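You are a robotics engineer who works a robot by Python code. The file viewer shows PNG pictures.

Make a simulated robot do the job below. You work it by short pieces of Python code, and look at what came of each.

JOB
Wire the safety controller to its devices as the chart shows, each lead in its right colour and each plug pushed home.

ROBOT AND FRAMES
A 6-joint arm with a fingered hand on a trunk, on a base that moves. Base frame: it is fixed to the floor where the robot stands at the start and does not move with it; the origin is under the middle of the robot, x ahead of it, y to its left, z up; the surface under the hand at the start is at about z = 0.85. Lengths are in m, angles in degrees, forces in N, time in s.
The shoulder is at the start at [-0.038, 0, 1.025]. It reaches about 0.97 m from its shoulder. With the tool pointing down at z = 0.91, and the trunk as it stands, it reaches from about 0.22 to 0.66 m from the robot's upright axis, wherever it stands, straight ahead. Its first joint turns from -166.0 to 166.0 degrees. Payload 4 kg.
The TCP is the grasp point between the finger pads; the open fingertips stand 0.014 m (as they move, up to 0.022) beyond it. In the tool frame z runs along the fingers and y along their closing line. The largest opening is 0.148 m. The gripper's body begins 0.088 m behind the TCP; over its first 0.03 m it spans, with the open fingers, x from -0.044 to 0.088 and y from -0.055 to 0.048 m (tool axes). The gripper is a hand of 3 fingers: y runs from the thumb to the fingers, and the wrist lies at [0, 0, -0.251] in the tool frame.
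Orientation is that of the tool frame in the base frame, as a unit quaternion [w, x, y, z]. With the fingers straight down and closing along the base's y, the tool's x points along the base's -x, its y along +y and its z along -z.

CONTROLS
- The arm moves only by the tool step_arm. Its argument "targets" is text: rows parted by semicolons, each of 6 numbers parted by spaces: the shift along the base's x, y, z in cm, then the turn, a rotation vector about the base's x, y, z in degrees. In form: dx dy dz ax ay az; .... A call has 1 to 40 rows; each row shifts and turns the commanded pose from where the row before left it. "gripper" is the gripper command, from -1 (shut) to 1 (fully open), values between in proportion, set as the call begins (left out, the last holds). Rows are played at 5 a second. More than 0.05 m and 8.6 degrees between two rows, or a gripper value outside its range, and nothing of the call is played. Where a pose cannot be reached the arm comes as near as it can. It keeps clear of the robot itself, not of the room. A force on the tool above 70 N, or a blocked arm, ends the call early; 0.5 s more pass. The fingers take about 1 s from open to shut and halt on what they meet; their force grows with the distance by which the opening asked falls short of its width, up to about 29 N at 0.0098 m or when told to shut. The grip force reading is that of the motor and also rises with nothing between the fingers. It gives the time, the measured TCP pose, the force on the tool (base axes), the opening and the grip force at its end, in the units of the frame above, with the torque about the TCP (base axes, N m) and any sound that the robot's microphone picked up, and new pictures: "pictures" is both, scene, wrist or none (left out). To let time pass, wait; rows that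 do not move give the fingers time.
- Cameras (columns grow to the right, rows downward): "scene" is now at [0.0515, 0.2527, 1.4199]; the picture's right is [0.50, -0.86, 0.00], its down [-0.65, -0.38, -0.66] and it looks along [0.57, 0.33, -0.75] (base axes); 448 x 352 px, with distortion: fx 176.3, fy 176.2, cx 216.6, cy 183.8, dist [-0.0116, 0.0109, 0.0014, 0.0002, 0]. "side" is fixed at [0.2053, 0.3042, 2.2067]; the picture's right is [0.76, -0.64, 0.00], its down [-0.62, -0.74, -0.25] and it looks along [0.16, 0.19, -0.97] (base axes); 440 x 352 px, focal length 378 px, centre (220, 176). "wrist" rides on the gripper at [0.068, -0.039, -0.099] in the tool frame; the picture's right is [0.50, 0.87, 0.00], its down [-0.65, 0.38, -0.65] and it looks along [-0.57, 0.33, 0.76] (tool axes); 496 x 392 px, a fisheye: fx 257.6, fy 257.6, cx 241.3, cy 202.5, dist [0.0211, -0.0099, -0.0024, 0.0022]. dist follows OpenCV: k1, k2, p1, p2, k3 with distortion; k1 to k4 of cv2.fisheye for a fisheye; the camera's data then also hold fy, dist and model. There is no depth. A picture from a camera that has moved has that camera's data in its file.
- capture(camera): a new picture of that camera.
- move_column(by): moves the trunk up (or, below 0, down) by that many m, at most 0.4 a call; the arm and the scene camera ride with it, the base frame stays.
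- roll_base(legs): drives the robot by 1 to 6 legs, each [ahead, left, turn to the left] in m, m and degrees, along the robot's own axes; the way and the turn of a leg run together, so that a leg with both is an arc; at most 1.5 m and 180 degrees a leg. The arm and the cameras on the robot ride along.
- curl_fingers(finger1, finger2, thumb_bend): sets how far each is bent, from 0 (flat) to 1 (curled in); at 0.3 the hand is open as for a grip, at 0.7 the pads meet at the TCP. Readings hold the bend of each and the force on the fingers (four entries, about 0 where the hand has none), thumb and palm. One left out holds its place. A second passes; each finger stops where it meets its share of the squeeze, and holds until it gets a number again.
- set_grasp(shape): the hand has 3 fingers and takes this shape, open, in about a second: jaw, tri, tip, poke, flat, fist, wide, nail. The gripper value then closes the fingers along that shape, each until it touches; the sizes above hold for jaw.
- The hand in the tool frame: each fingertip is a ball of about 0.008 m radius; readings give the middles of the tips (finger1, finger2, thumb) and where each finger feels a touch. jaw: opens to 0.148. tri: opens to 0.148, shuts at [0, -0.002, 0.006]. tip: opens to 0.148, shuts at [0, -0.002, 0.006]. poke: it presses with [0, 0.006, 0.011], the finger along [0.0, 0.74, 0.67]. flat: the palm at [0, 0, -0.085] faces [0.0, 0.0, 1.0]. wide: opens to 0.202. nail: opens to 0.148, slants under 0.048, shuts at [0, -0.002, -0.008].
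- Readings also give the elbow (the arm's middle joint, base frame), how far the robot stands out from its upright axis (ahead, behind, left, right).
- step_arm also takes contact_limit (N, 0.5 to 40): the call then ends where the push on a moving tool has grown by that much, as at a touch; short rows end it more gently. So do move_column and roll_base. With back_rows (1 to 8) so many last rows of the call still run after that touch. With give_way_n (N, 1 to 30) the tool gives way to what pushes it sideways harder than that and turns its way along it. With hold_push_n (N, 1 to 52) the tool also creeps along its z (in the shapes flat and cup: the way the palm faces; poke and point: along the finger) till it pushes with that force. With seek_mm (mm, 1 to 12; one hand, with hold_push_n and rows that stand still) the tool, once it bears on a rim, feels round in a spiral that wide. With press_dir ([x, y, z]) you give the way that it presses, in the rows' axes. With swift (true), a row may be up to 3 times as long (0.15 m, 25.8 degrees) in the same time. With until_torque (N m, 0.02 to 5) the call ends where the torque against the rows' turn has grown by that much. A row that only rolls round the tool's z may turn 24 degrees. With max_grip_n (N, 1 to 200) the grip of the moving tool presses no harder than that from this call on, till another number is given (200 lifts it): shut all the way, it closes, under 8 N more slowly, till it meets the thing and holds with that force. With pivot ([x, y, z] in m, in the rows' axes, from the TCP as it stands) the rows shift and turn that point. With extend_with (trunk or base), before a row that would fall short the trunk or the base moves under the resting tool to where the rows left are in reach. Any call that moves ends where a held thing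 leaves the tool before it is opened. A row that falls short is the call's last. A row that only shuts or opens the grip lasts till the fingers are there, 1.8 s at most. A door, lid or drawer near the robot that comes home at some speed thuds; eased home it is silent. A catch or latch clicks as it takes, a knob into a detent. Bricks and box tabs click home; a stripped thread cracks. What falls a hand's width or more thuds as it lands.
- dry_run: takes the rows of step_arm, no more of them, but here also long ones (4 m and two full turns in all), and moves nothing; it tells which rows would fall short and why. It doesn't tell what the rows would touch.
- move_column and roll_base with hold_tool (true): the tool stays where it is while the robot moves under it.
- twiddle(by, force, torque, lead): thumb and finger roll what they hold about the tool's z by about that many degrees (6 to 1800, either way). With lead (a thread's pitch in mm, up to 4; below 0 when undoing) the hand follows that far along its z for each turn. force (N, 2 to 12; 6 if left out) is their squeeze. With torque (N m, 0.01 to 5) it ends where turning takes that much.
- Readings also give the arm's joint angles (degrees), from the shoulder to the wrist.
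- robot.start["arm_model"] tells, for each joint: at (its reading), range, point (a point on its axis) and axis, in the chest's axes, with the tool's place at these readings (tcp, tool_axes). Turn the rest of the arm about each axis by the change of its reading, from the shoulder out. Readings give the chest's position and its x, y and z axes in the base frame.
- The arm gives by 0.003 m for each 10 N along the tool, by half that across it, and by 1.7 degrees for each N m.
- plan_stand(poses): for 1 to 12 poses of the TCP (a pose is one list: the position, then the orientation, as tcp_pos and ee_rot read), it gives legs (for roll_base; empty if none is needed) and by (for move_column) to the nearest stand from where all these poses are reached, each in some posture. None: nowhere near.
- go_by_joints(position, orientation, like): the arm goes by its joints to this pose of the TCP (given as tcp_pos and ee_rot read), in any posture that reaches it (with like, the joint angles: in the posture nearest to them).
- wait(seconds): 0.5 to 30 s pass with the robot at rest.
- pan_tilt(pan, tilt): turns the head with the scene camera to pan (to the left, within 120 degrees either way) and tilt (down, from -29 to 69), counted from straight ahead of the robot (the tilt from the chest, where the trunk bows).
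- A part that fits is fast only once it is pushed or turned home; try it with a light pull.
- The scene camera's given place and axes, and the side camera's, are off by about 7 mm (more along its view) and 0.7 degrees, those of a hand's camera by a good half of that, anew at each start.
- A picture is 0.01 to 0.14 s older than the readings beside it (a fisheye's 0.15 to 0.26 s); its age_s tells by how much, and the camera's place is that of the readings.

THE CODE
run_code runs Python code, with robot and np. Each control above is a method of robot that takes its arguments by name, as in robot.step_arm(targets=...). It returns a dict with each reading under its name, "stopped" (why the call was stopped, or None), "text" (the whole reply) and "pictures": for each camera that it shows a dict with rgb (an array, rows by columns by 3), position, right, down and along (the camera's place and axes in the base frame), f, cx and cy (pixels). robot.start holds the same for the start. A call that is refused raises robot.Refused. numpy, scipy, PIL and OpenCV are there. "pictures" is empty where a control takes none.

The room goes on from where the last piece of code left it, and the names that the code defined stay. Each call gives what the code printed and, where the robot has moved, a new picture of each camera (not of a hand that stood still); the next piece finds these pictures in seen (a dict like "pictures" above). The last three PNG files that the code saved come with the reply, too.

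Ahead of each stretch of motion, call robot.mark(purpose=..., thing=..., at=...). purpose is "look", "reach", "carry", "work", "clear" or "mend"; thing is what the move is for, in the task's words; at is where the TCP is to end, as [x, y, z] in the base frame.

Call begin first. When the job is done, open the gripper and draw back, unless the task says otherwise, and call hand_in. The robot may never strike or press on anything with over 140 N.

Request:
begin()

```text
The code runs in /workdir/runs/start0.
time: 0.0
tcp_pos: [0.325, 0.2392, 1.163]
ee_rot: [0.0, 0.001, 1.0, 0.0]
ft_force: [0.5, 0.0, 0.3]
torque: [-0.03, 0.01, 0.0]
opening: 0.1481
grip_force: 0.1
shape: jaw
bend: [0.3, 0.3, 0.3]
finger forces: [0.1, 0.0, 0.1, 0.0, 0.0, 0.0]
fingertips: [[0.071, 0.0411, 0.0062], [-0.0717, 0.0416, 0.0062], [-0.0001, -0.0825, 0.0057]]
joint angles: [-40.2, -1.1, 0.0, 85.1, -7.0, 87.7, -50.0]
elbow: [0.0553, 0.0199, 1.3889]
trunk travel left (down, up): [-0.175, 0.142]
robot x, y, heading: [0.0045, 0.0018, -0.3]
stands out: [0.407, 0.313, 0.384, 0.26]
chest position: [-0.0681, -0.0003, 1.0317]
chest axes: [[0.9823, 0.0, -0.1875], [0.0, 1.0, 0.0], [0.1875, 0.0, 0.9823]]
head pan, tilt: [30.2, 48.5]
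at 0 s; pictures: scene, wrist, side
```

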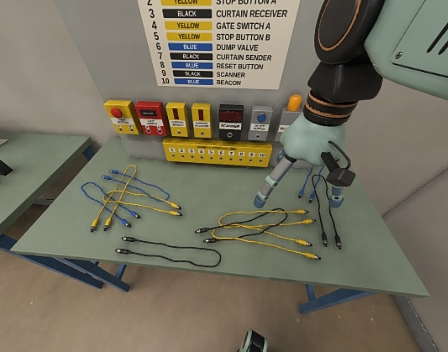

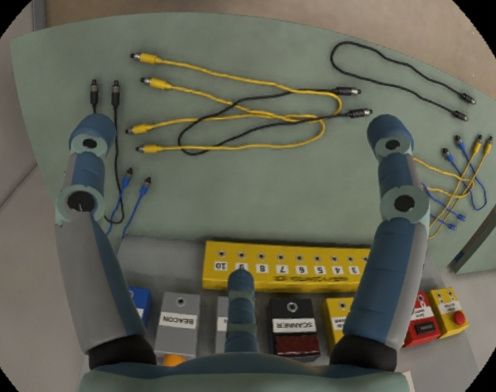

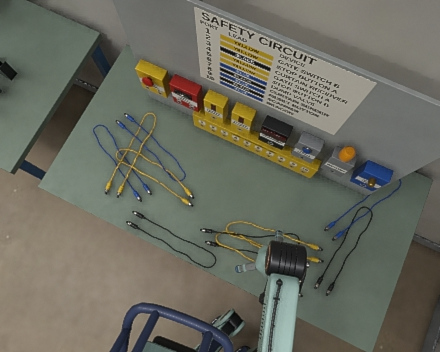

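```python
import numpy as np, cv2, json
from PIL import Image
print(robot.start.keys())
for k,v in robot.start.items():
    if k not in('pictures','text'): print(k,v)
for n,p in robot.start['pictures'].items():
    print(n,{k:v for k,v in p.items() if k!='rgb'})
def up(rgb,name,box=None,s=3):
    im=Image.fromarray(rgb)
    if box: im=im.crop(box)
    im=im.resize((int(im.width*s),int(im.height*s)),Image.BICUBIC); im.save(name)
P=robot.start['pictures']
for n in P: up(P[n]['rgb'],n+'0.png')
```

```text
dict_keys(['stopped', 'text', 'time', 'tcp_pos', 'ee_rot', 'ft_force', 'torque', 'opening', 'grip_force', 'shape', 'bend', 'finger forces', 'fingertips', 'joint angles', 'elbow', 'trunk travel left (down, up)', 'robot x, y, heading', 'stands out', 'chest position', 'chest axes', 'head pan, tilt', 'pictures', 'arm_model'])
stopped None
time 0.0
tcp_pos [0.325, 0.2392, 1.163]
ee_rot [0.0, 0.001, 1.0, 0.0]
ft_force [0.5, 0.0, 0.3]
torque [-0.03, 0.01, 0.0]
opening 0.1481
grip_force 0.1
shape jaw
bend [0.3, 0.3, 0.3]
finger forces [0.1, 0.0, 0.1, 0.0, 0.0, 0.0]
fingertips [[0.071, 0.0411, 0.0062], [-0.0717, 0.0416, 0.0062], [-0.0001, -0.0825, 0.0057]]
joint angles [-40.2, -1.1, 0.0, 85.1, -7.0, 87.7, -50.0]
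elbow [0.0553, 0.0199, 1.3889]
trunk travel left (down, up) [-0.175, 0.142]
robot x, y, heading [0.0045, 0.0018, -0.3]
stands out [0.407, 0.313, 0.384, 0.26]
chest position [-0.0681, -0.0003, 1.0317]
chest axes [[0.9823, 0.0, -0.1875], [0.0, 1.0, 0.0], [0.1875, 0.0, 0.9823]]
head pan, tilt [30.2, 48.5]
arm_model {'at': [-40.17, -1.14, 0.0, 85.09, -6.98, 87.74, -50.05], 'range': [[-164.0, 164.0], [-84.0, 118.0], [0.0, 0.0], [2.0, 147.0], [-164.0, 164.0], [-115.0, 115.0], [-172.0, 172.0]], 'point': [[0.03, 0.0, -0.1675], [0.03, 0.0, 0.0], [0.0283, -0.0014, 0.1123], [0.0533, 0.0197, 0.3751], [0.1343, 0.0881, 0.4245], [0.3129, 0.2388, 0.4493], [0.3261, 0.2388, 0.3806]], 'axis': [[0.0, 0.0, -1.0], [-0.6451, 0.7641, 0.0], [0.0, 0.0, 0.0], [-0.6451, 0.7641, 0.0], [0.7598, 0.6415, 0.1054], [-0.6305, 0.7667, -0.1208], [0.1881, 0.0, -0.9821]], 'slides': [False, False, False, False, False, False, False], 'tcp': [0.36, 0.2388, 0.2031], 'tool_axes': [[-0.9821, 0.0002, -0.1881], [0.0002, 1.0, 0.0], [0.1881, 0.0, -0.9821]]}
scene {'position': array([0.0515, 0.2527, 1.4199]), 'right': array([ 0.5036, -0.8639,  0.    ]), 'down': array([-0.6474, -0.3774, -0.6622]), 'along': array([ 0.5721,  0.3335, -0.7493]), 'f': 176.3, 'cx': 216.6, 'cy': 183.8, 'fy': 176.2, 'dist': array([-0.0116,  0.0109,  0.0014,  0.0002,  0.    ]), 'model': 'radial', 'age_s': 0.031}
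wrist {'position': array([0.2554, 0.1994, 1.2613]), 'right': array([-4.989e-01,  8.667e-01, -5.000e-04]), 'down': array([0.6552, 0.3775, 0.6544]), 'along': array([ 0.5673,  0.3261, -0.7562]), 'f': 257.6, 'cx': 241.3, 'cy': 202.5, 'fy': 257.6, 'dist': array([ 0.0211, -0.0099, -0.0024,  0.0022]), 'model': 'fisheye', 'age_s': 0.242}
side {'position': array([0.2053, 0.3042, 2.2067]), 'right': array([ 0.7649, -0.6442,  0.    ]), 'down': array([-0.6236, -0.7404, -0.2508]), 'along': array([ 0.1616,  0.1918, -0.968 ]), 'f': 377.5, 'cx': 220.0, 'cy': 176.0, 'age_s': 0.028}
at 0 s; pictures: scene0.png, wrist0.png, side0.png
```

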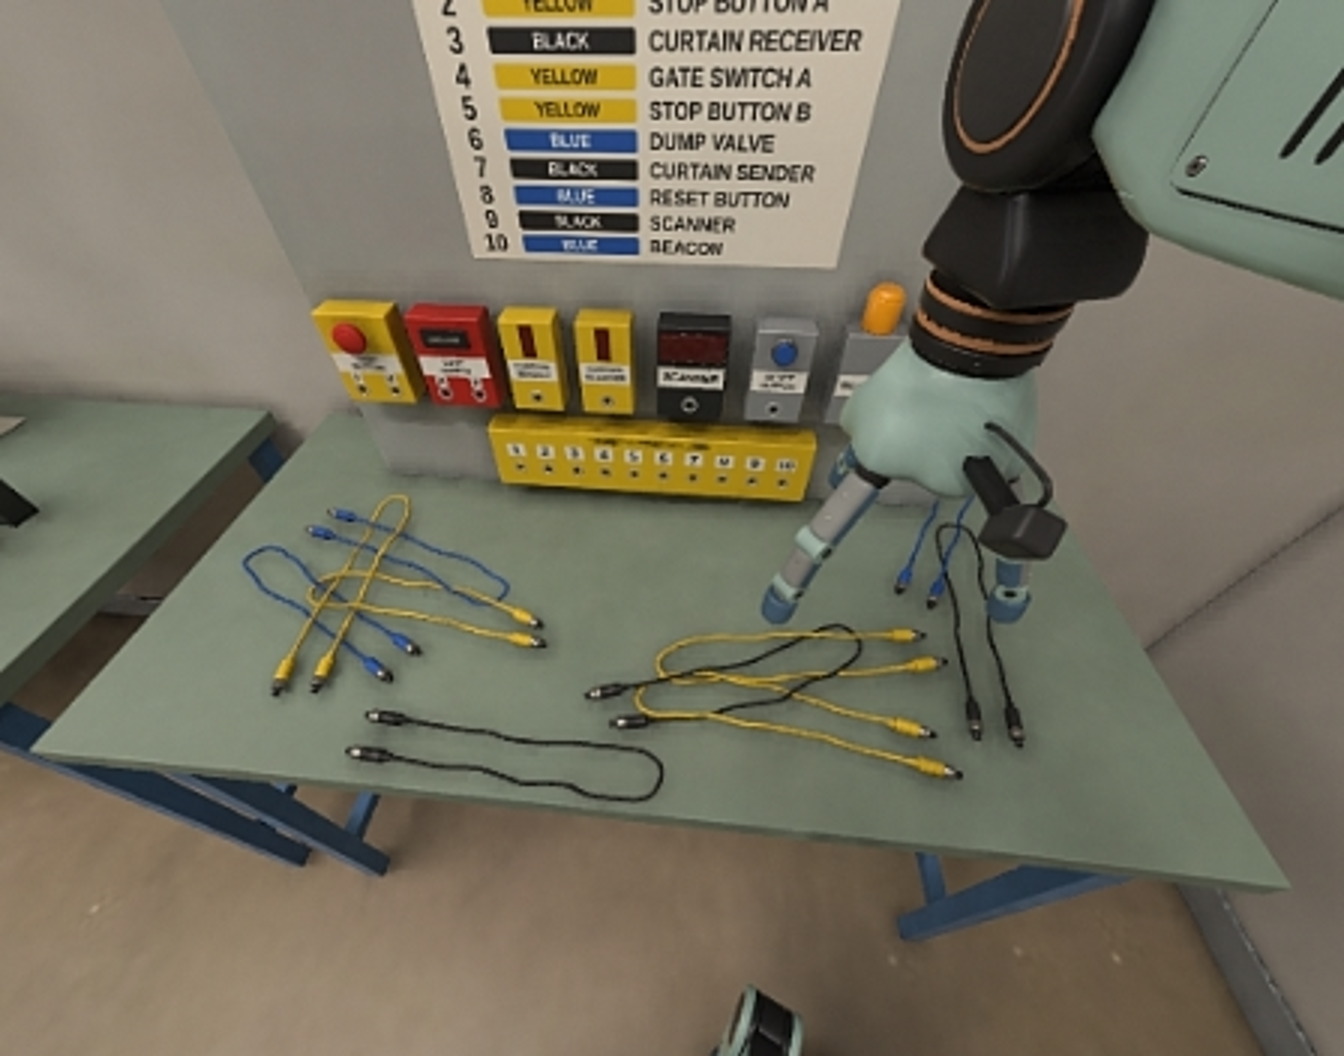

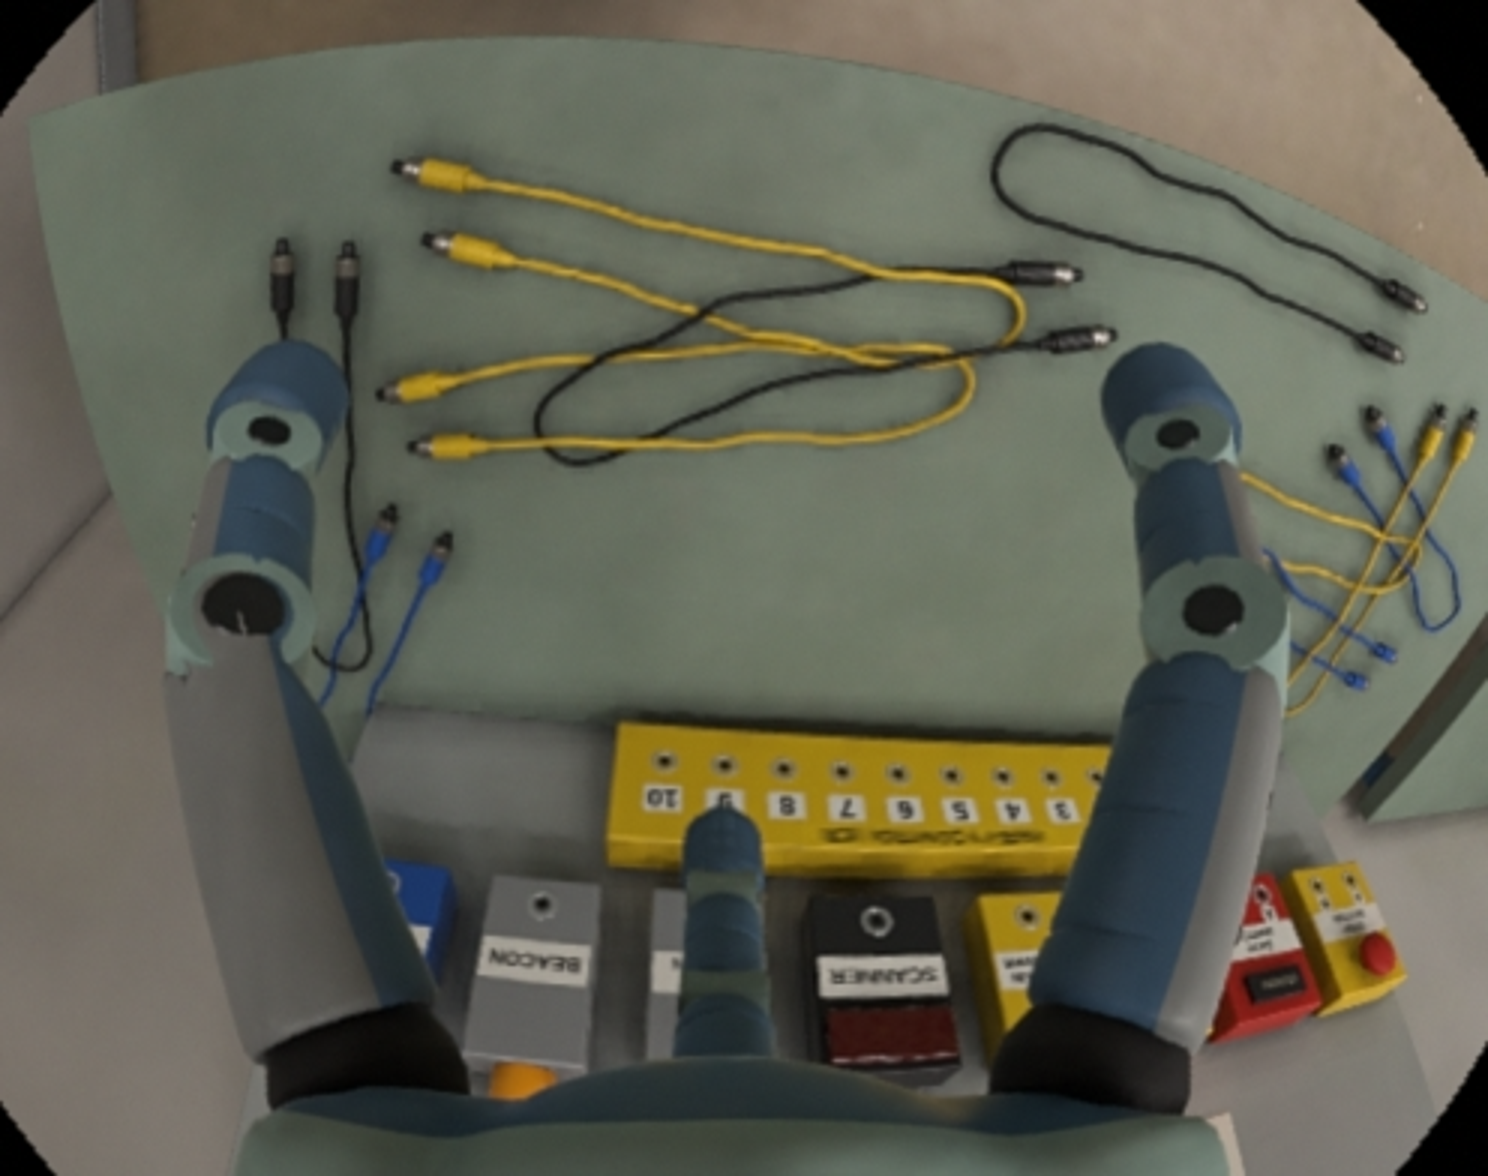

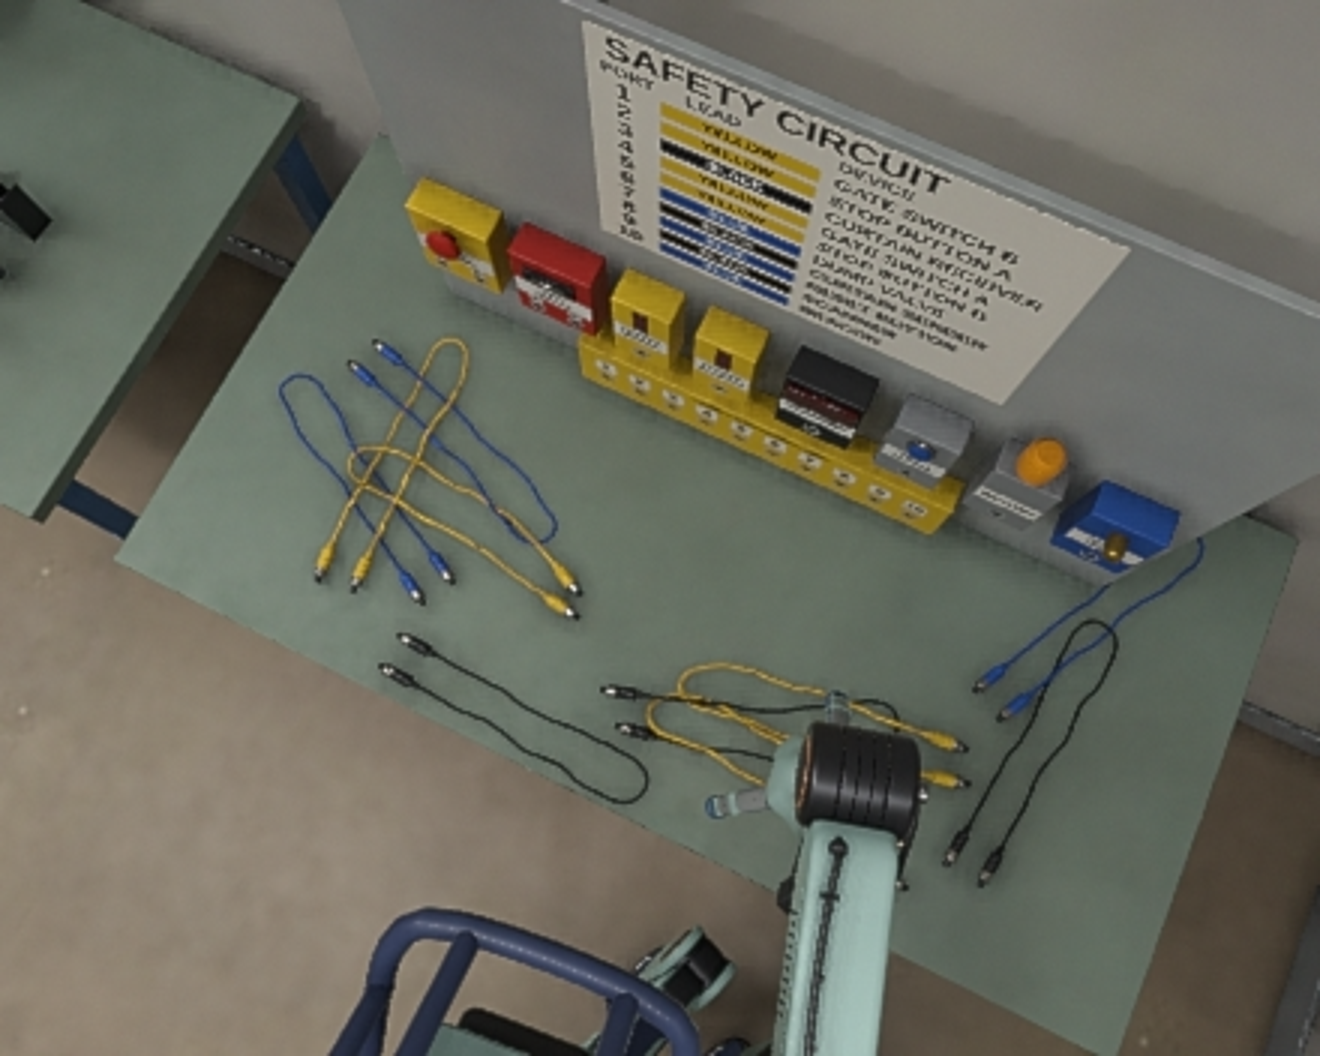

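```python
from scipy.spatial.transform import Rotation as Rot
from scipy.optimize import least_squares
np.set_printoptions(precision=4,suppress=True,linewidth=150)
def camR(c): return np.array([c['right'],c['down'],c['along']],float).T
def Kof(c): return np.array([[c['f'],0,c['cx']],[0,c.get('fy',c['f']),c['cy']],[0,0,1.]])
def projc(c,Xc):
    Xc=np.atleast_2d(Xc); m=c.get('model')
    if m=='fisheye':
        r=np.hypot(Xc[:,0],Xc[:,1]); th=np.arctan2(r,Xc[:,2]); k=c['dist']
        td=th*(1+k[0]*th**2+k[1]*th**4+k[2]*th**6+k[3]*th**8); s=td/np.maximum(r,1e-12)
        x=Xc[:,0]*s; y=Xc[:,1]*s
    else:
        x=Xc[:,0]/Xc[:,2]; y=Xc[:,1]/Xc[:,2]
        if m=='radial':
            k1,k2,p1,p2,k3=c['dist']; r2=x*x+y*y; f=1+k1*r2+k2*r2**2+k3*r2**3
            x,y=x*f+2*p1*x*y+p2*(r2+2*x*x), y*f+p1*(r2+2*y*y)+2*p2*x*y
    return np.c_[c['f']*x+c['cx'],c.get('fy',c['f'])*y+c['cy']]
def proj(c,X):
    X=np.atleast_2d(np.array(X,float)); return projc(c,(X-np.array(c['position']))@camR(c))
def rayc(c,uv):
    uv=np.atleast_2d(np.array(uv,float)); m=c.get('model')
    x=(uv[:,0]-c['cx'])/c['f']; y=(uv[:,1]-c['cy'])/c.get('fy',c['f'])
    if m=='fisheye':
        td=np.hypot(x,y); th=td.copy(); k=c['dist']
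        for i in range(20): th=td/(1+k[0]*th**2+k[1]*th**4+k[2]*th**6+k[3]*th**8)
        s=np.sin(th)/np.maximum(td,1e-12); d=np.c_[x*s,y*s,np.cos(th)]
    elif m=='radial':
        p=cv2.undistortPointsIter(uv.reshape(-1,1,2),Kof(c),np.array(c['dist'],float),None,None,(3,50,1e-9)).reshape(-1,2); d=np.c_[p,np.ones(len(p))]
    else: d=np.c_[x,y,np.ones(len(x))]
    return d/np.linalg.norm(d,axis=1,keepdims=True)
def ray(c,uv): return rayc(c,uv)@camR(c).T
def onplane(c,uv,p0,n):
    d=ray(c,uv); o=np.array(c['position']); t=((np.array(p0)-o)@np.array(n))/(d@np.array(n)); return o+d*t[:,None]
def onz(c,uv,z): return onplane(c,uv,[0,0,z],[0,0,1.])
def tri(obs):
    A=np.zeros((3,3)); b=np.zeros(3)
    for c,uv in obs:
        d=ray(c,uv)[0]; M=np.eye(3)-np.outer(d,d); A+=M; b+=M@np.array(c['position'])
    X=np.linalg.solve(A,b); return X,[float(np.linalg.norm(proj(c,X)[0]-uv).round(1)) for c,uv in obs]
def u3(x,y,s=3,o=(0,0)): return np.array([(x+.5)/s-.5+o[0],(y+.5)/s-.5+o[1]])
S,W,D=P['scene'],P['wrist'],P['side']
print('table corners')
print(tri([(S,u3(32,750)),(D,u3(116,558))]))
print(tri([(S,u3(1290,887)),(W,u3(30,118))]))
print(onz(D,[u3(116,558),u3(1297,537),u3(385,135)],.85))
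print(onz(S,[u3(32,750),u3(1290,887)],.85))
print('ports')
sc=[(520,467),(548,469),(577,471),(606,472),(635,474),(663,476),(692,477),(722,479),(752,481),(782,482)]
wc=[None,None,(1051,777),(1002,776),(951,775),(898,773),(842,771),(784,768),(724,765),(665,761)]
for a,b in zip(sc,wc):
    if b: print(tri([(S,u3(*a)),(W,u3(*b))]))
print('scanner',tri([(S,u3(689,404)),(W,u3(877,920)),(D,u3(811,430))]))
print('plugs')
print(tri([(S,u3(930,767)),(W,u3(445,175))]))
print(tri([(S,u3(378,753)),(W,u3(1400,292)),(D,u3(398,674))]))
print(tri([(S,u3(1014,720)),(W,u3(283,285)),(D,u3(992,864))]))
print(tri([(S,u3(284,670)),(W,u3(1464,440)),(D,u3(325,558))]))
up(S['rgb'],'a.png',(95,85,290,175),7)
up(W['rgb'],'b.png',(80,30,240,210),7)
up(D['rgb'],'c.png',(180,0,400,140),6)
```

```text
table corners
(array([-0.1103,  0.9994,  0.8019]), [2.4, 1.4])
(array([ 0.4299, -0.2035,  0.8489]), [0.1, 0.1])
[[-0.1044  0.9765  0.85  ]
 [ 1.0262  0.0591  0.85  ]
 [ 0.5013  1.2383  0.85  ]]
[[-0.0929  0.9397  0.85  ]
 [ 0.4294 -0.2029  0.85  ]]
ports
(array([0.5319, 0.6587, 0.9133]), [1.6, 3.0])
(array([0.551 , 0.6196, 0.9128]), [1.4, 2.6])
(array([0.5678, 0.5791, 0.9139]), [1.4, 2.7])
(array([0.5872, 0.5422, 0.9115]), [1.4, 2.7])
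(array([0.6075, 0.5043, 0.9101]), [1.2, 2.4])
(array([0.6238, 0.463 , 0.9116]), [1.2, 2.4])
(array([0.642 , 0.4229, 0.9118]), [1.2, 2.4])
(array([0.6593, 0.3834, 0.9131]), [1.1, 2.1])
scanner (array([0.5994, 0.5139, 1.0357]), [1.3, 2.9, 0.8])
plugs
(array([0.3794, 0.096 , 0.8398]), [0.3, 0.5])
(array([0.0837, 0.6355, 0.839 ]), [4.3, 3.0, 3.1])
(array([0.4659, 0.0303, 0.8638]), [0.7, 1.7, 1.3])
(array([0.099 , 0.8106, 0.8432]), [2.6, 2.7, 2.2])
at 0 s; pictures: a.png, b.png, c.png
```

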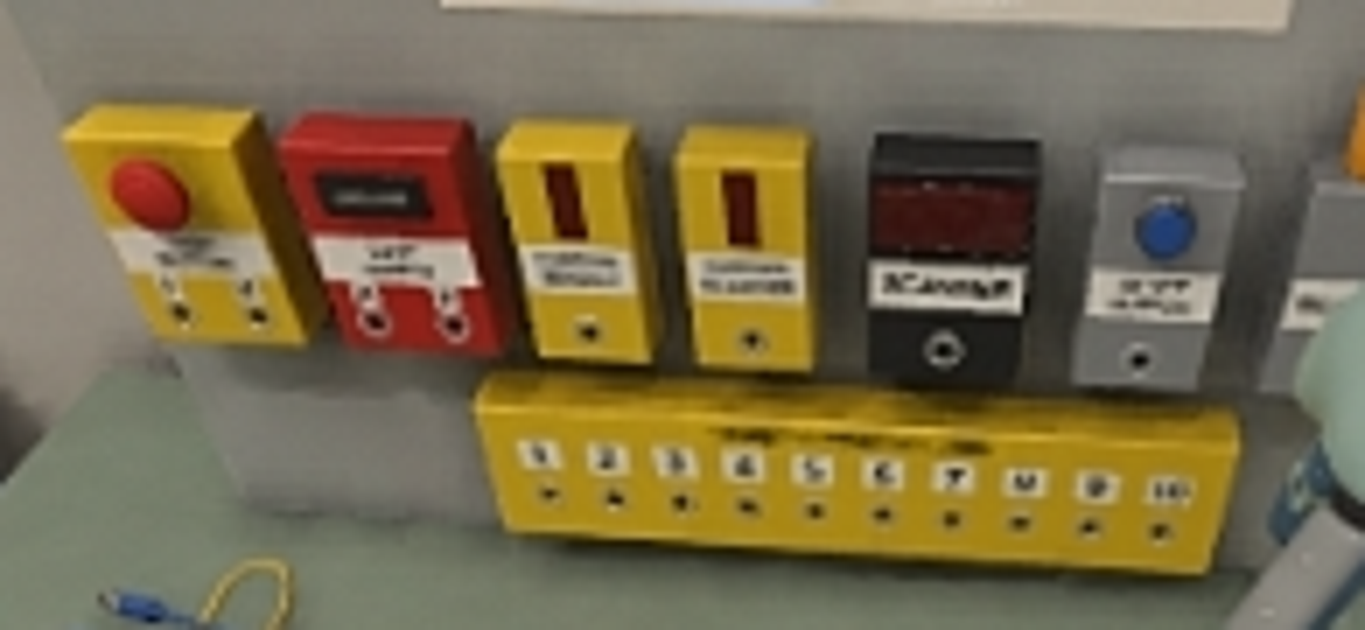

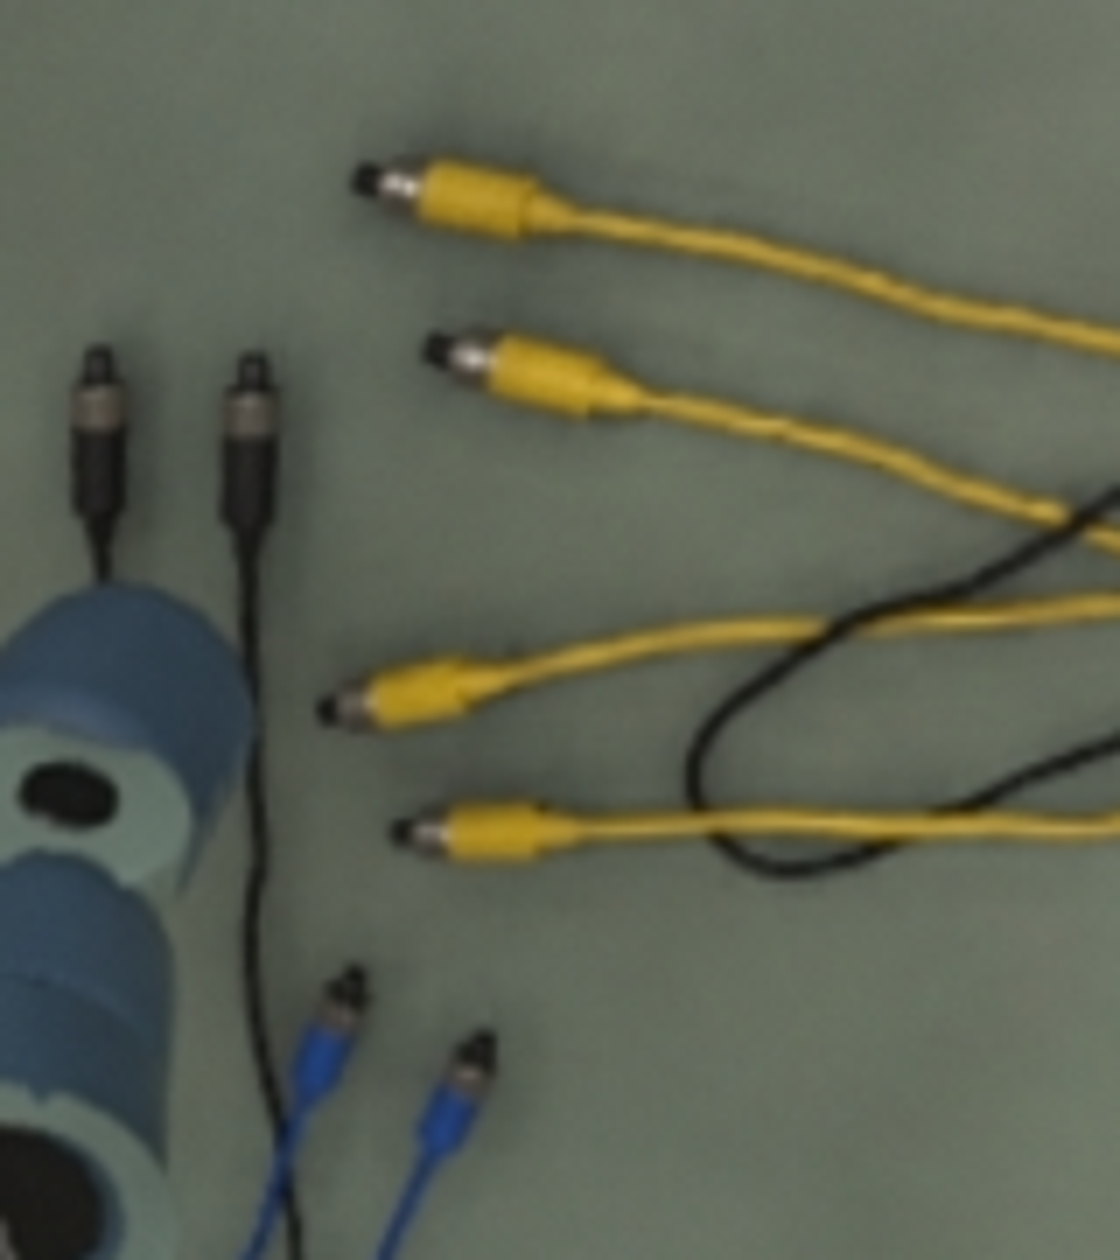

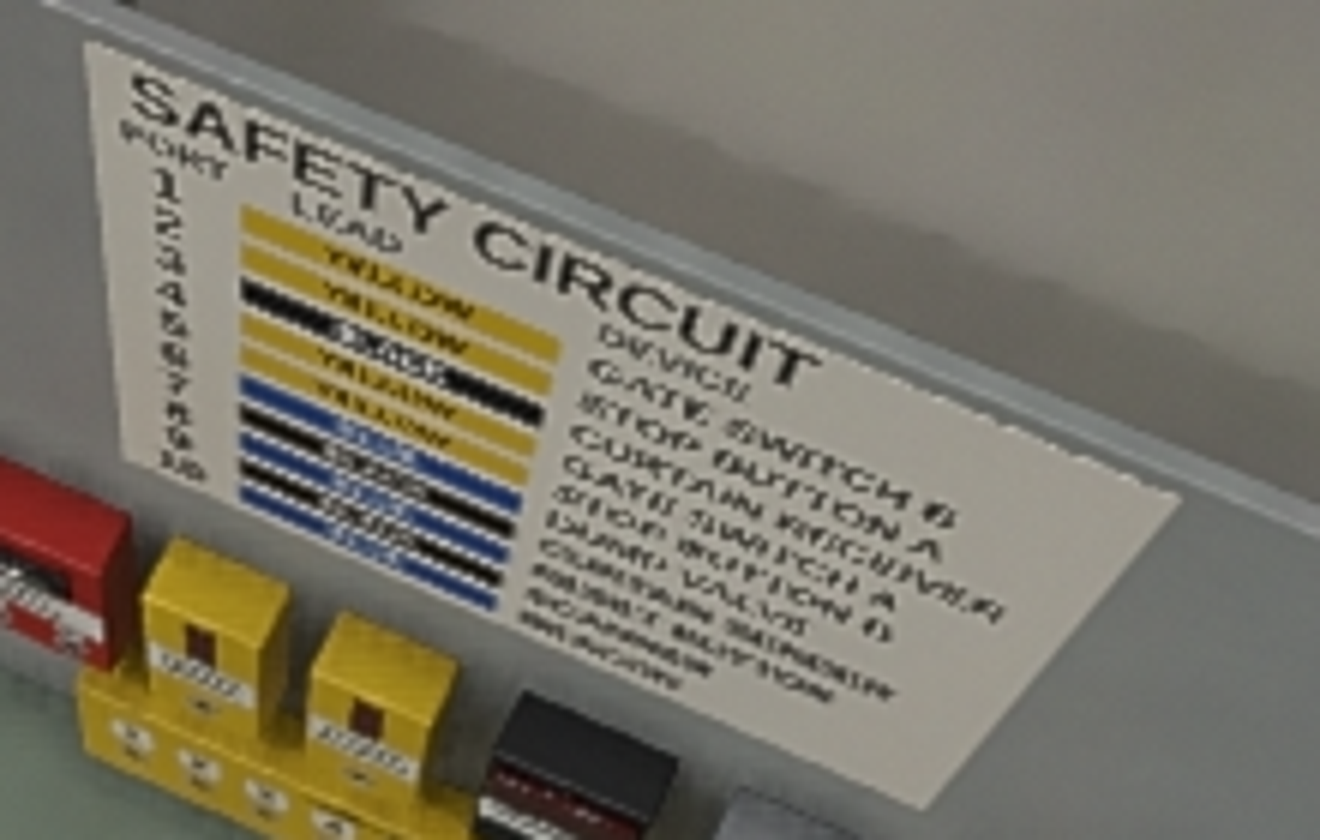

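```python
PHI=np.radians(24.6)
def setbench(phi):
    global PHI,U,V,Z,RB
    PHI=phi; U=np.array([np.cos(phi),np.sin(phi),0]); V=np.array([-np.sin(phi),np.cos(phi),0]); Z=np.array([0,0,1.]); RB=np.c_[U,V,Z]
setbench(PHI)
def tob(X): return np.array(X)@RB
def fromb(B): return np.array(B)@RB.T
def sample(c,X,shape):
    Xc=(X-np.array(c['position']))@camR(c)
    uv=projc(c,Xc).astype(np.float32)
    if c.get('model')!='fisheye': uv[Xc[:,2]<0.02]=-100
    uv=uv.reshape(shape+(2,))
    return cv2.remap(c['rgb'],uv[...,0],uv[...,1],cv2.INTER_CUBIC)
def ortho(c,name=None,ur=(0.28,0.85),vr=(-0.38,0.92),z=0.853,res=0.001,grid=0.1,gain=1.2):
    us=np.arange(ur[1],ur[0],-res); vs=np.arange(vr[1],vr[0],-res)
    vv,uu=np.meshgrid(vs,us); X=fromb(np.c_[uu.ravel(),vv.ravel(),np.full(uu.size,z)])
    im=np.clip(sample(c,X,uu.shape)*float(gain),0,255).astype(np.uint8).copy()
    if grid:
        for a in np.arange(np.ceil(ur[0]/grid)*grid,ur[1],grid):
            y=int(round((ur[1]-a)/res)); cv2.line(im,(0,y),(12,y),(255,255,255),1); cv2.putText(im,'%.2f'%a,(14,y+4),0,.4,(255,255,255),1)
            for b in np.arange(np.ceil(vr[0]/grid)*grid,vr[1],grid):
                x=int(round((vr[1]-b)/res)); cv2.drawMarker(im,(x,y),(255,255,255),0,5,1)
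        for b in np.arange(np.ceil(vr[0]/grid)*grid,vr[1],grid):
            x=int(round((vr[1]-b)/res)); cv2.putText(im,'%.2f'%b,(x-14,12),0,.4,(255,255,255),1)
    if name: Image.fromarray(im).save(name)
    return im
def front(c,name=None,u=0.758,vr=(-0.2,0.74),zr=(0.84,1.2),res=0.0007,gain=1.2):
    zs=np.arange(zr[1],zr[0],-res); vs=np.arange(vr[1],vr[0],-res)
    vv,zz=np.meshgrid(vs,zs); X=fromb(np.c_[np.full(vv.size,u),vv.ravel(),zz.ravel()])
    im=np.clip(sample(c,X,vv.shape)*float(gain),0,255).astype(np.uint8).copy()
    for b in np.arange(np.ceil(vr[0]/.05)*.05,vr[1],.05):
        x=int(round((vr[1]-b)/res)); cv2.putText(im,'%.2f'%b,(x-14,12),0,.4,(255,255,255),1); cv2.line(im,(x,14),(x,22),(255,255,255))
    for a in np.arange(np.ceil(zr[0]/.05)*.05,zr[1],.05):
        y=int(round((zr[1]-a)/res)); cv2.line(im,(0,y),(12,y),(255,255,255),1); cv2.putText(im,'%.2f'%a,(14,y+4),0,.4,(255,255,255),1)
    if name: Image.fromarray(im).save(name)
    return im
Image.fromarray(np.vstack([ortho(D),ortho(S)])).save('a.png')
ortho(W,'b.png')
Image.fromarray(np.vstack([front(S),front(W)])).save('c.png')
print(tob(onz(D,[u3(690,965)],.1)),tob(onz(S,[u3(755,1020)],.1)), onz(S,[u3(755,1020)],.1))
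print(tob(onz(S,[u3(385,870),u3(905,935)],.0)))
print([x for x in dir(robot) if not x.startswith('_')])
```

```text
[[0.1169 0.0422 0.1   ]] [[0.1716 0.0146 0.1   ]] [[0.1499 0.0847 0.1   ]]
[[ 0.3518  0.8542  0.    ]
 [ 0.3452 -0.331   0.    ]]
['Refused', 'start']
at 0 s; pictures: a.png, b.png, c.png
```

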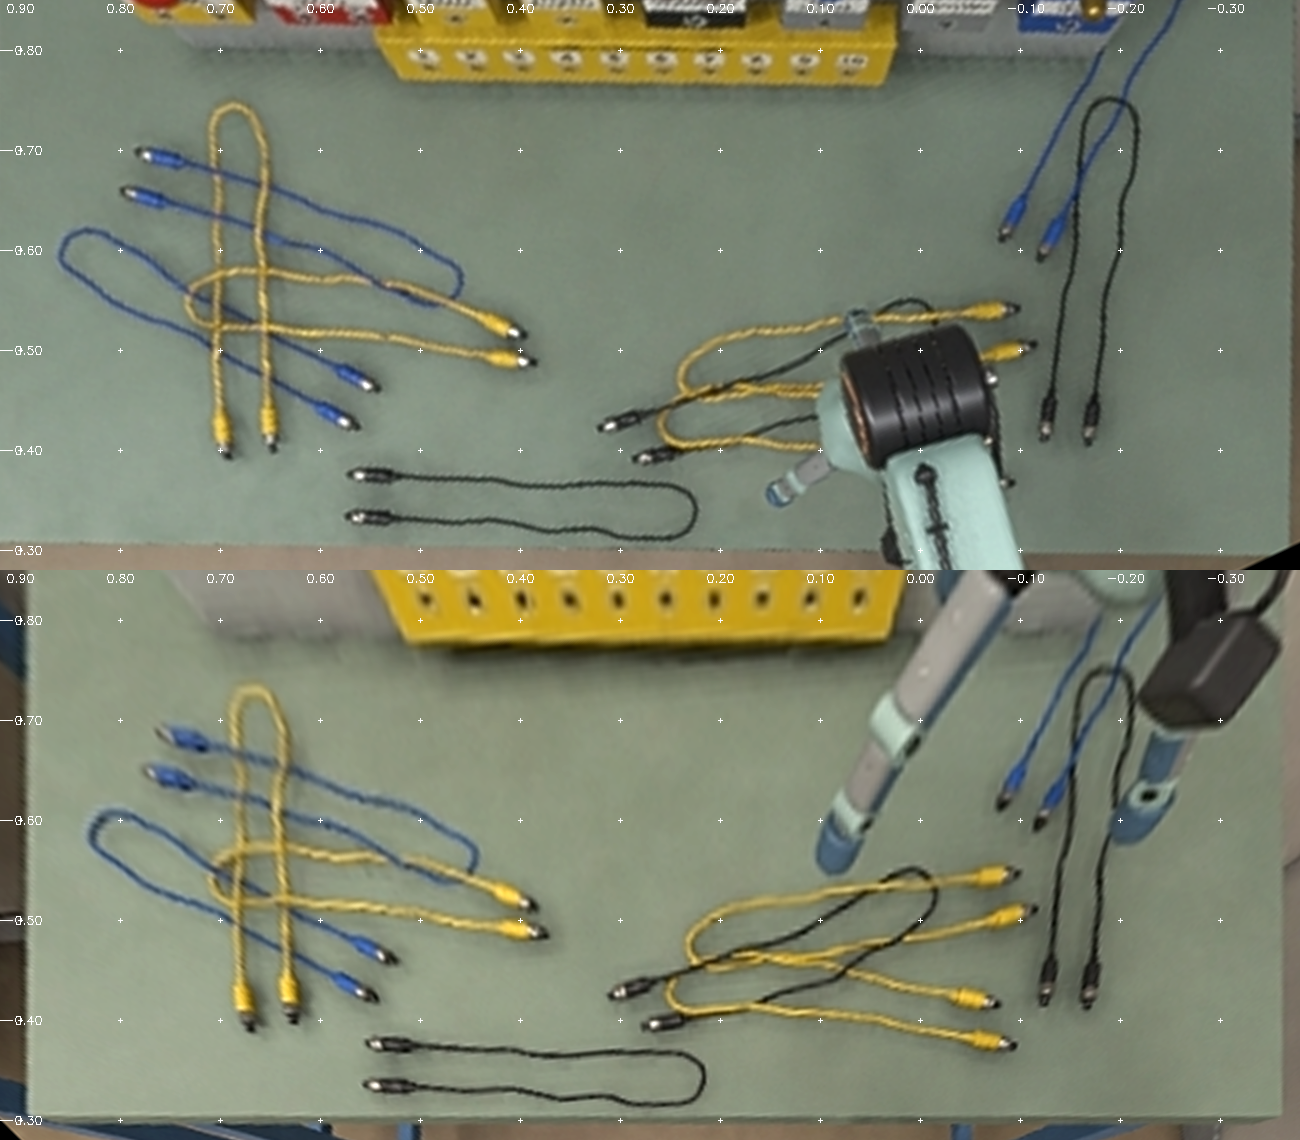

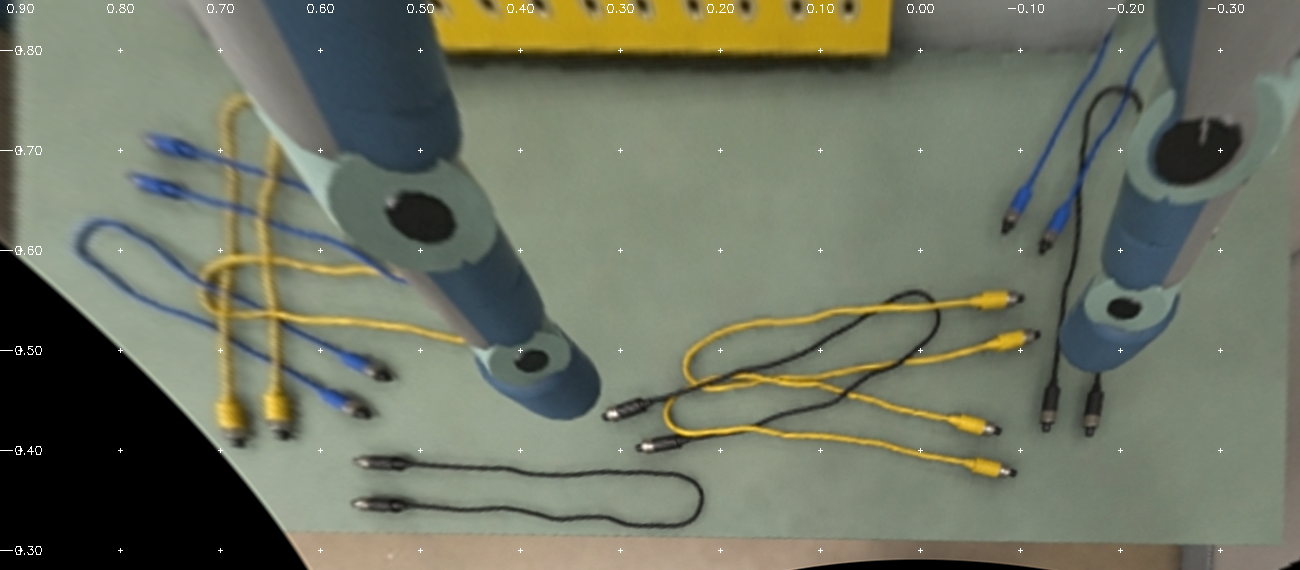

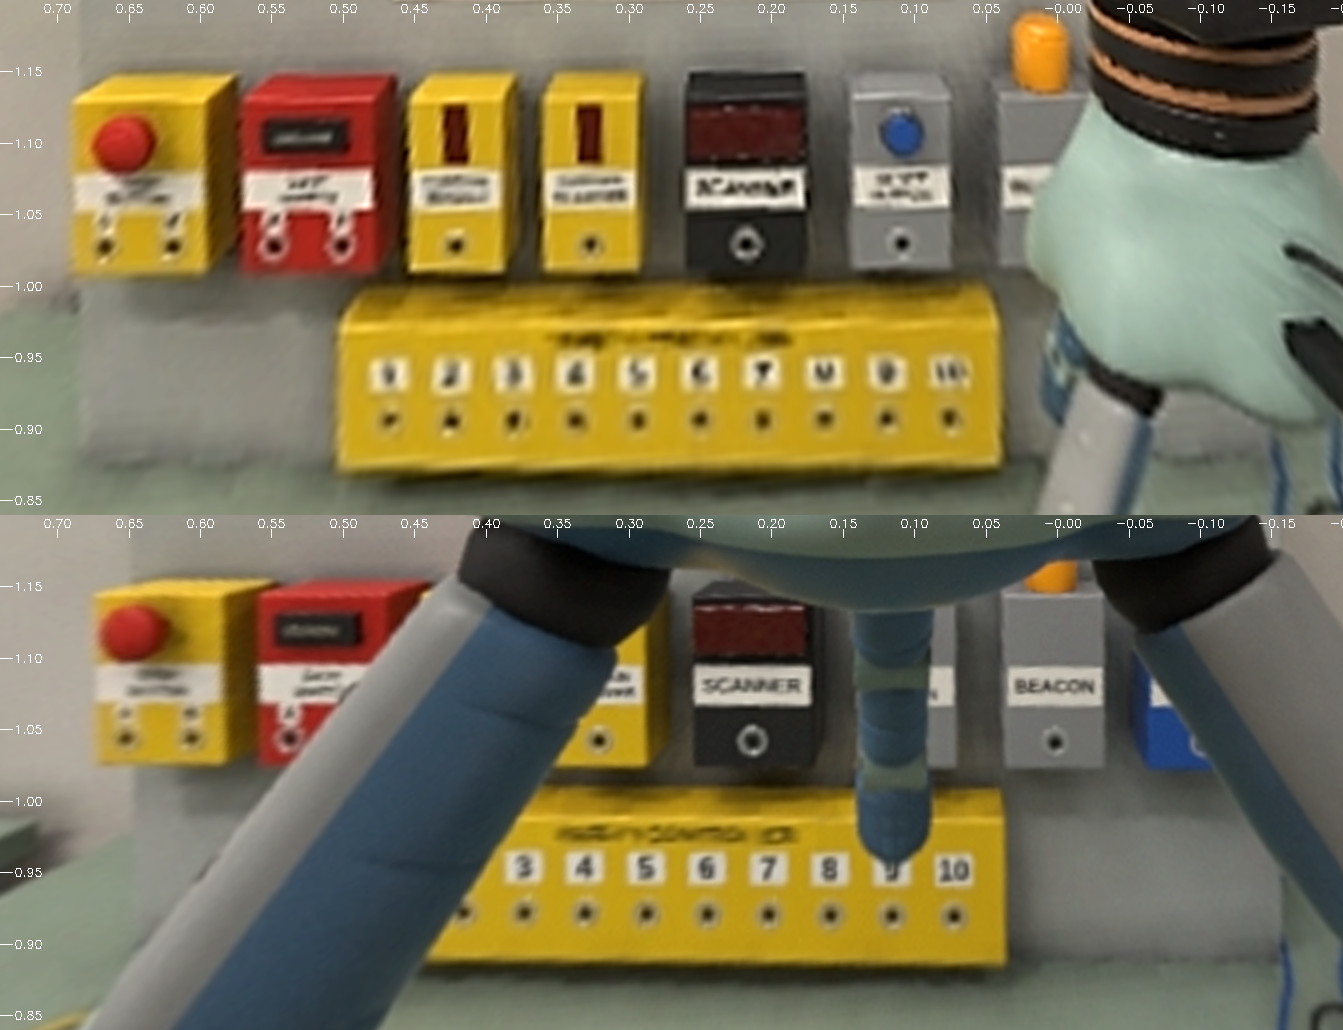

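```python
AM=robot.start['arm_model']
JI=[0,1,3,4,5,6]
A_at=np.radians(np.array(AM['at']))[JI]; A_rng=np.radians(np.array(AM['range']))[JI]
A_pt=np.array(AM['point'])[JI]; A_ax=np.array(AM['axis'])[JI]; A_ax/=np.linalg.norm(A_ax,axis=1,keepdims=True)
A_tcp=np.array(AM['tcp']); A_R=np.array(AM['tool_axes']).T
def q2R(q): return Rot.from_quat([q[1],q[2],q[3],q[0]]).as_matrix()
def R2q(R): x=Rot.from_matrix(R).as_quat(); return [float(x[3]),float(x[0]),float(x[1]),float(x[2])]
def fk(q,pts=False):
    R=np.eye(3); t=np.zeros(3); PP=[]; AX=[]
    for i in range(6):
        PP.append(R@A_pt[i]+t); AX.append(R@A_ax[i])
        Ri=Rot.from_rotvec(A_ax[i]*(q[i]-A_at[i])).as_matrix()
        t=t+R@(A_pt[i]-Ri@A_pt[i]); R=R@Ri
    if pts: return R@A_tcp+t,R@A_R,np.array(PP),np.array(AX)
    return R@A_tcp+t,R@A_R
def ik(p,R,q0,chest,it=60):
    cp,cR=chest; pc=cR.T@(p-cp); Rc=cR.T@R; q=np.array(q0,float)
    for i in range(it):
        pp,RR,PP,AX=fk(q,True); e=np.r_[pc-pp,0.3*Rot.from_matrix(Rc@RR.T).as_rotvec()]
        if np.linalg.norm(e)<2e-5: break
        J=np.vstack([np.cross(AX,pp-PP).T,0.3*AX.T]); dq=J.T@np.linalg.solve(J@J.T+1e-4*np.eye(6),e)
        m=np.abs(dq).max(); q=q+dq*min(1,0.4/m)
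    return q,np.linalg.norm(e)
def chest_of(r): return np.array(r['chest position']),np.array(r['chest axes']).T
c0=chest_of(robot.start); print(c0[1]@A_tcp+c0[0], c0[1]@A_R)
def gripR(head,th=45.,pitch=0.):
    # head: nose heading in the bench frame; finger1 rides on top, thumb and finger2 pinch
    a=np.radians(head); n=U*np.cos(a)+V*np.sin(a); t=np.radians(th+pitch)
    e=n*np.cos(t)+Z*np.sin(t); z=n*np.sin(t)-Z*np.cos(t); w=np.cross(z,e); c,s=np.cos(np.pi/6),.5
    return np.c_[c*e-s*w,s*e+c*w,z]
def stand_chest(u,v,dz=0,head=None):
    h=PHI if head is None else head
    Rz=Rot.from_euler('z',h).as_matrix(); return Rz@c0[0]+fromb([u,v,dz]),Rz@c0[1]
def solve(p,R,ch):
    best=None
    for j7 in (-120,0,120):
        d=ch[1].T@(p-0.251*R[:,2]-ch[0]); q0=np.radians([-np.degrees(np.arctan2(d[1],d[0])),30,80,0,60,j7])
        q,e=ik(p,R,q0,ch); q=(q+np.pi)%(2*np.pi)-np.pi
        m=np.degrees(np.minimum(q-A_rng[:,0],A_rng[:,1]-q).min())
        sc=(e<1e-3,abs(q[3])<1.9,m)
        if best is None or sc>best[0]: best=(sc,q,e,m)
    return np.degrees(best[1]).round(),round(best[2],3),round(best[3])
plugs={'bA1':(.695,.757,80),'bA2':(.655,.772,78),'bB1':(.472,.558,-118),'bB2':(.432,.58,-120),'yA1':(.422,.69,-172),'yA2':(.43,.645,-175),
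'yB1':(.525,.412,-118),'yB2':(.492,.405,-97),'kA1':(.38,.54,88),'kA2':(.338,.542,90),'kB1':(.432,.293,106),'kB2':(.398,.26,100),
'yC1':(.545,-.075,-85),'yC2':(.505,-.09,-78),'yD1':(.425,-.055,-103),'yD2':(.38,-.07,-103),'bC1':(.635,-.095,150),'bC2':(.612,-.13,150),'kC1':(.44,-.128,175),'kC2':(.438,-.172,175)}
for st in [(0.06,0.27,0.),(0.12,0.27,0.1)]:
    ch=stand_chest(*st); print(st)
    for k,(u,v,h) in plugs.items(): print(k,*solve(fromb([u,v,.87]),gripR(h),ch))
    for v,z in[(.47,.912),(.27,.912),(.07,.912),(.66,1.035),(.27,1.035),(-.1,1.035)]: print(v,z,*solve(fromb([.73,v,z]),gripR(0),ch))
ps=[list(fromb([.73,v,z]))+R2q(gripR(0)) for v,z in[(.47,.912),(.07,.912),(.66,1.035),(-.1,1.035)]]
ps=[[float(x) for x in p] for p in ps]
print(robot.plan_stand(poses=ps)['text'])
ps2=ps+[[float(x) for x in list(fromb([plugs[k][0],plugs[k][1],.87]))+R2q(gripR(plugs[k][2]))] for k in('bA1','yA1','bB1','kC2','kB2','yC1')]
print(robot.plan_stand(poses=ps2)['text'])
```

```text
[0.3236 0.2385 1.1637] [[-1.      0.0002  0.0006]
 [ 0.0002  1.      0.    ]
 [-0.0006 -0.     -1.    ]]
(0.06, 0.27, 0.0)
bA1 [-26.  64.  30.  39.  54. -12.] 0.0 28
bA2 [-29.  54.  51.  44.  42. -18.] 0.0 49
bB1 [ -41.   59.   45.  -22.  111. -139.] 0.0 4
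bB2 [ -44.   56.   51.  -18.  109. -133.] 0.0 6
yA1 [-38.  76.   7.  19. 126. -82.] 0.004 -11
yA2 [-34.  61.  39.  16. 111. -89.] 0.0 4
yB1 [ -28.   49.   61.  -28.  100. -148.] 0.0 15
yB2 [ -33.   38.   85.  -38.   84. -152.] 0.0 20
kA1 [-15.  15. 132.  81.  40. -86.] 0.0 15
kA2 [-17.  12. 138.  84.  40. -91.] 0.0 9
kB1 [ 18.  26. 108.  41.  71. -91.] 0.0 39
kB2 [ 25.  23. 116.  43.  70. -95.] 0.0 31
yC1 [ 19.  31.  97. -65.  42. 178.] 0.0 -6
yC2 [  23.   26.  108.  -78.   33. -176.] 0.0 -4
yD1 [  19.   24.  111.  -62.   48. -167.] 0.0 5
yD2 [  23.   21.  119.  -67.   44. -164.] 0.0 8
bC1 [  31.   61.   34.    3.  111. -123.] 0.149 4
bC2 [  34.   61.   34.    2.  111. -126.] 0.147 4
kC1 [  35.   74.   12.  -19.  123. -157.] 0.001 -8
kC2 [  38.   64.   32.  -18.  111. -156.] 0.025 4
0.47 0.912 [-21.  32.  88. -70.  19. 142.] 0.0 30
0.27 0.912 [-0. 26. 97. -1.  1. 61.] 0.0 50
0.07 0.912 [ 21.  32.  88.  70.  19. -21.] 0.0 59
0.66 1.035 [-39.  42.  50. -44.  49. 116.] 0.0 48
0.27 1.035 [-0. 17. 90. -0. 17. 60.] 0.0 57
-0.1 1.035 [37. 39. 55. 44. 46.  3.] 0.0 53
(0.12, 0.27, 0.1)
bA1 [-28.  59.  58.  56.  37. -35.] 0.0 56
bA2 [-31.  55.  70.  64.  30. -42.] 0.0 63
bB1 [ -43.   59.   63.  -19.   95. -131.] 0.0 20
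bB2 [ -46.   58.   67.  -16.   93. -126.] 0.0 22
yA1 [-40.  65.  49.  17.  96. -90.] 0.0 19
yA2 [-36.  59.  61.  16.  91. -93.] 0.0 24
yB1 [ -29.   51.   77.  -27.   85. -138.] 0.0 30
yB2 [ -35.   44.   96.  -39.   72. -140.] 0.0 32
kA1 [ -17.   29.  140.  109.   42. -121.] 0.0 7
kA2 [ -20.   28.  146.  115.   43. -128.] 0.0 1
kB1 [  20.   34.  119.   47.   59. -106.] 0.0 28
kB2 [  27.   33.  125.   48.   57. -112.] 0.0 22
yC1 [  20.   38.  108.  -87.   36. -155.] 0.0 17
yC2 [  25.   35.  118. -110.   33. -141.] 0.0 29
yD1 [  21.   34.  121.  -81.   41. -142.] 0.0 26
yD2 [  26.   32.  128.  -91.   39. -135.] 0.0 19
bC1 [  33.   69.   34.    3.  106. -125.] 0.104 9
bC2 [  35.   69.   34.    1.  106. -128.] 0.105 9
kC1 [  37.   63.   52.  -17.   95. -150.] 0.0 20
kC2 [  40.   70.   37.  -19.  101. -155.] 0.0 14
0.47 0.912 [ -23.   36.  102. -119.   22. -165.] 0.0 7
0.27 0.912 [ -0.  31. 111.   0. -18.  60.] 0.0 36
0.07 0.912 [ 23.  36. 102. -60. -22. 105.] 0.0 45
0.66 1.035 [-41.  38.  75. -63.  38. 144.] 0.0 28
0.27 1.035 [ -0.  17. 109.   1.  -2.  59.] 0.0 38
-0.1 1.035 [ 40.  36.  79.  65.  36. -25.] 0.0 68
legs: [[0.075, 0.3, 0.0]]
by: 0.1
legs: [[0.15, 0.375, 0.0], [0.0, 0.0, 30.0]]
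by: -0.1
at 0 s; pictures: scene, wrist, side
```

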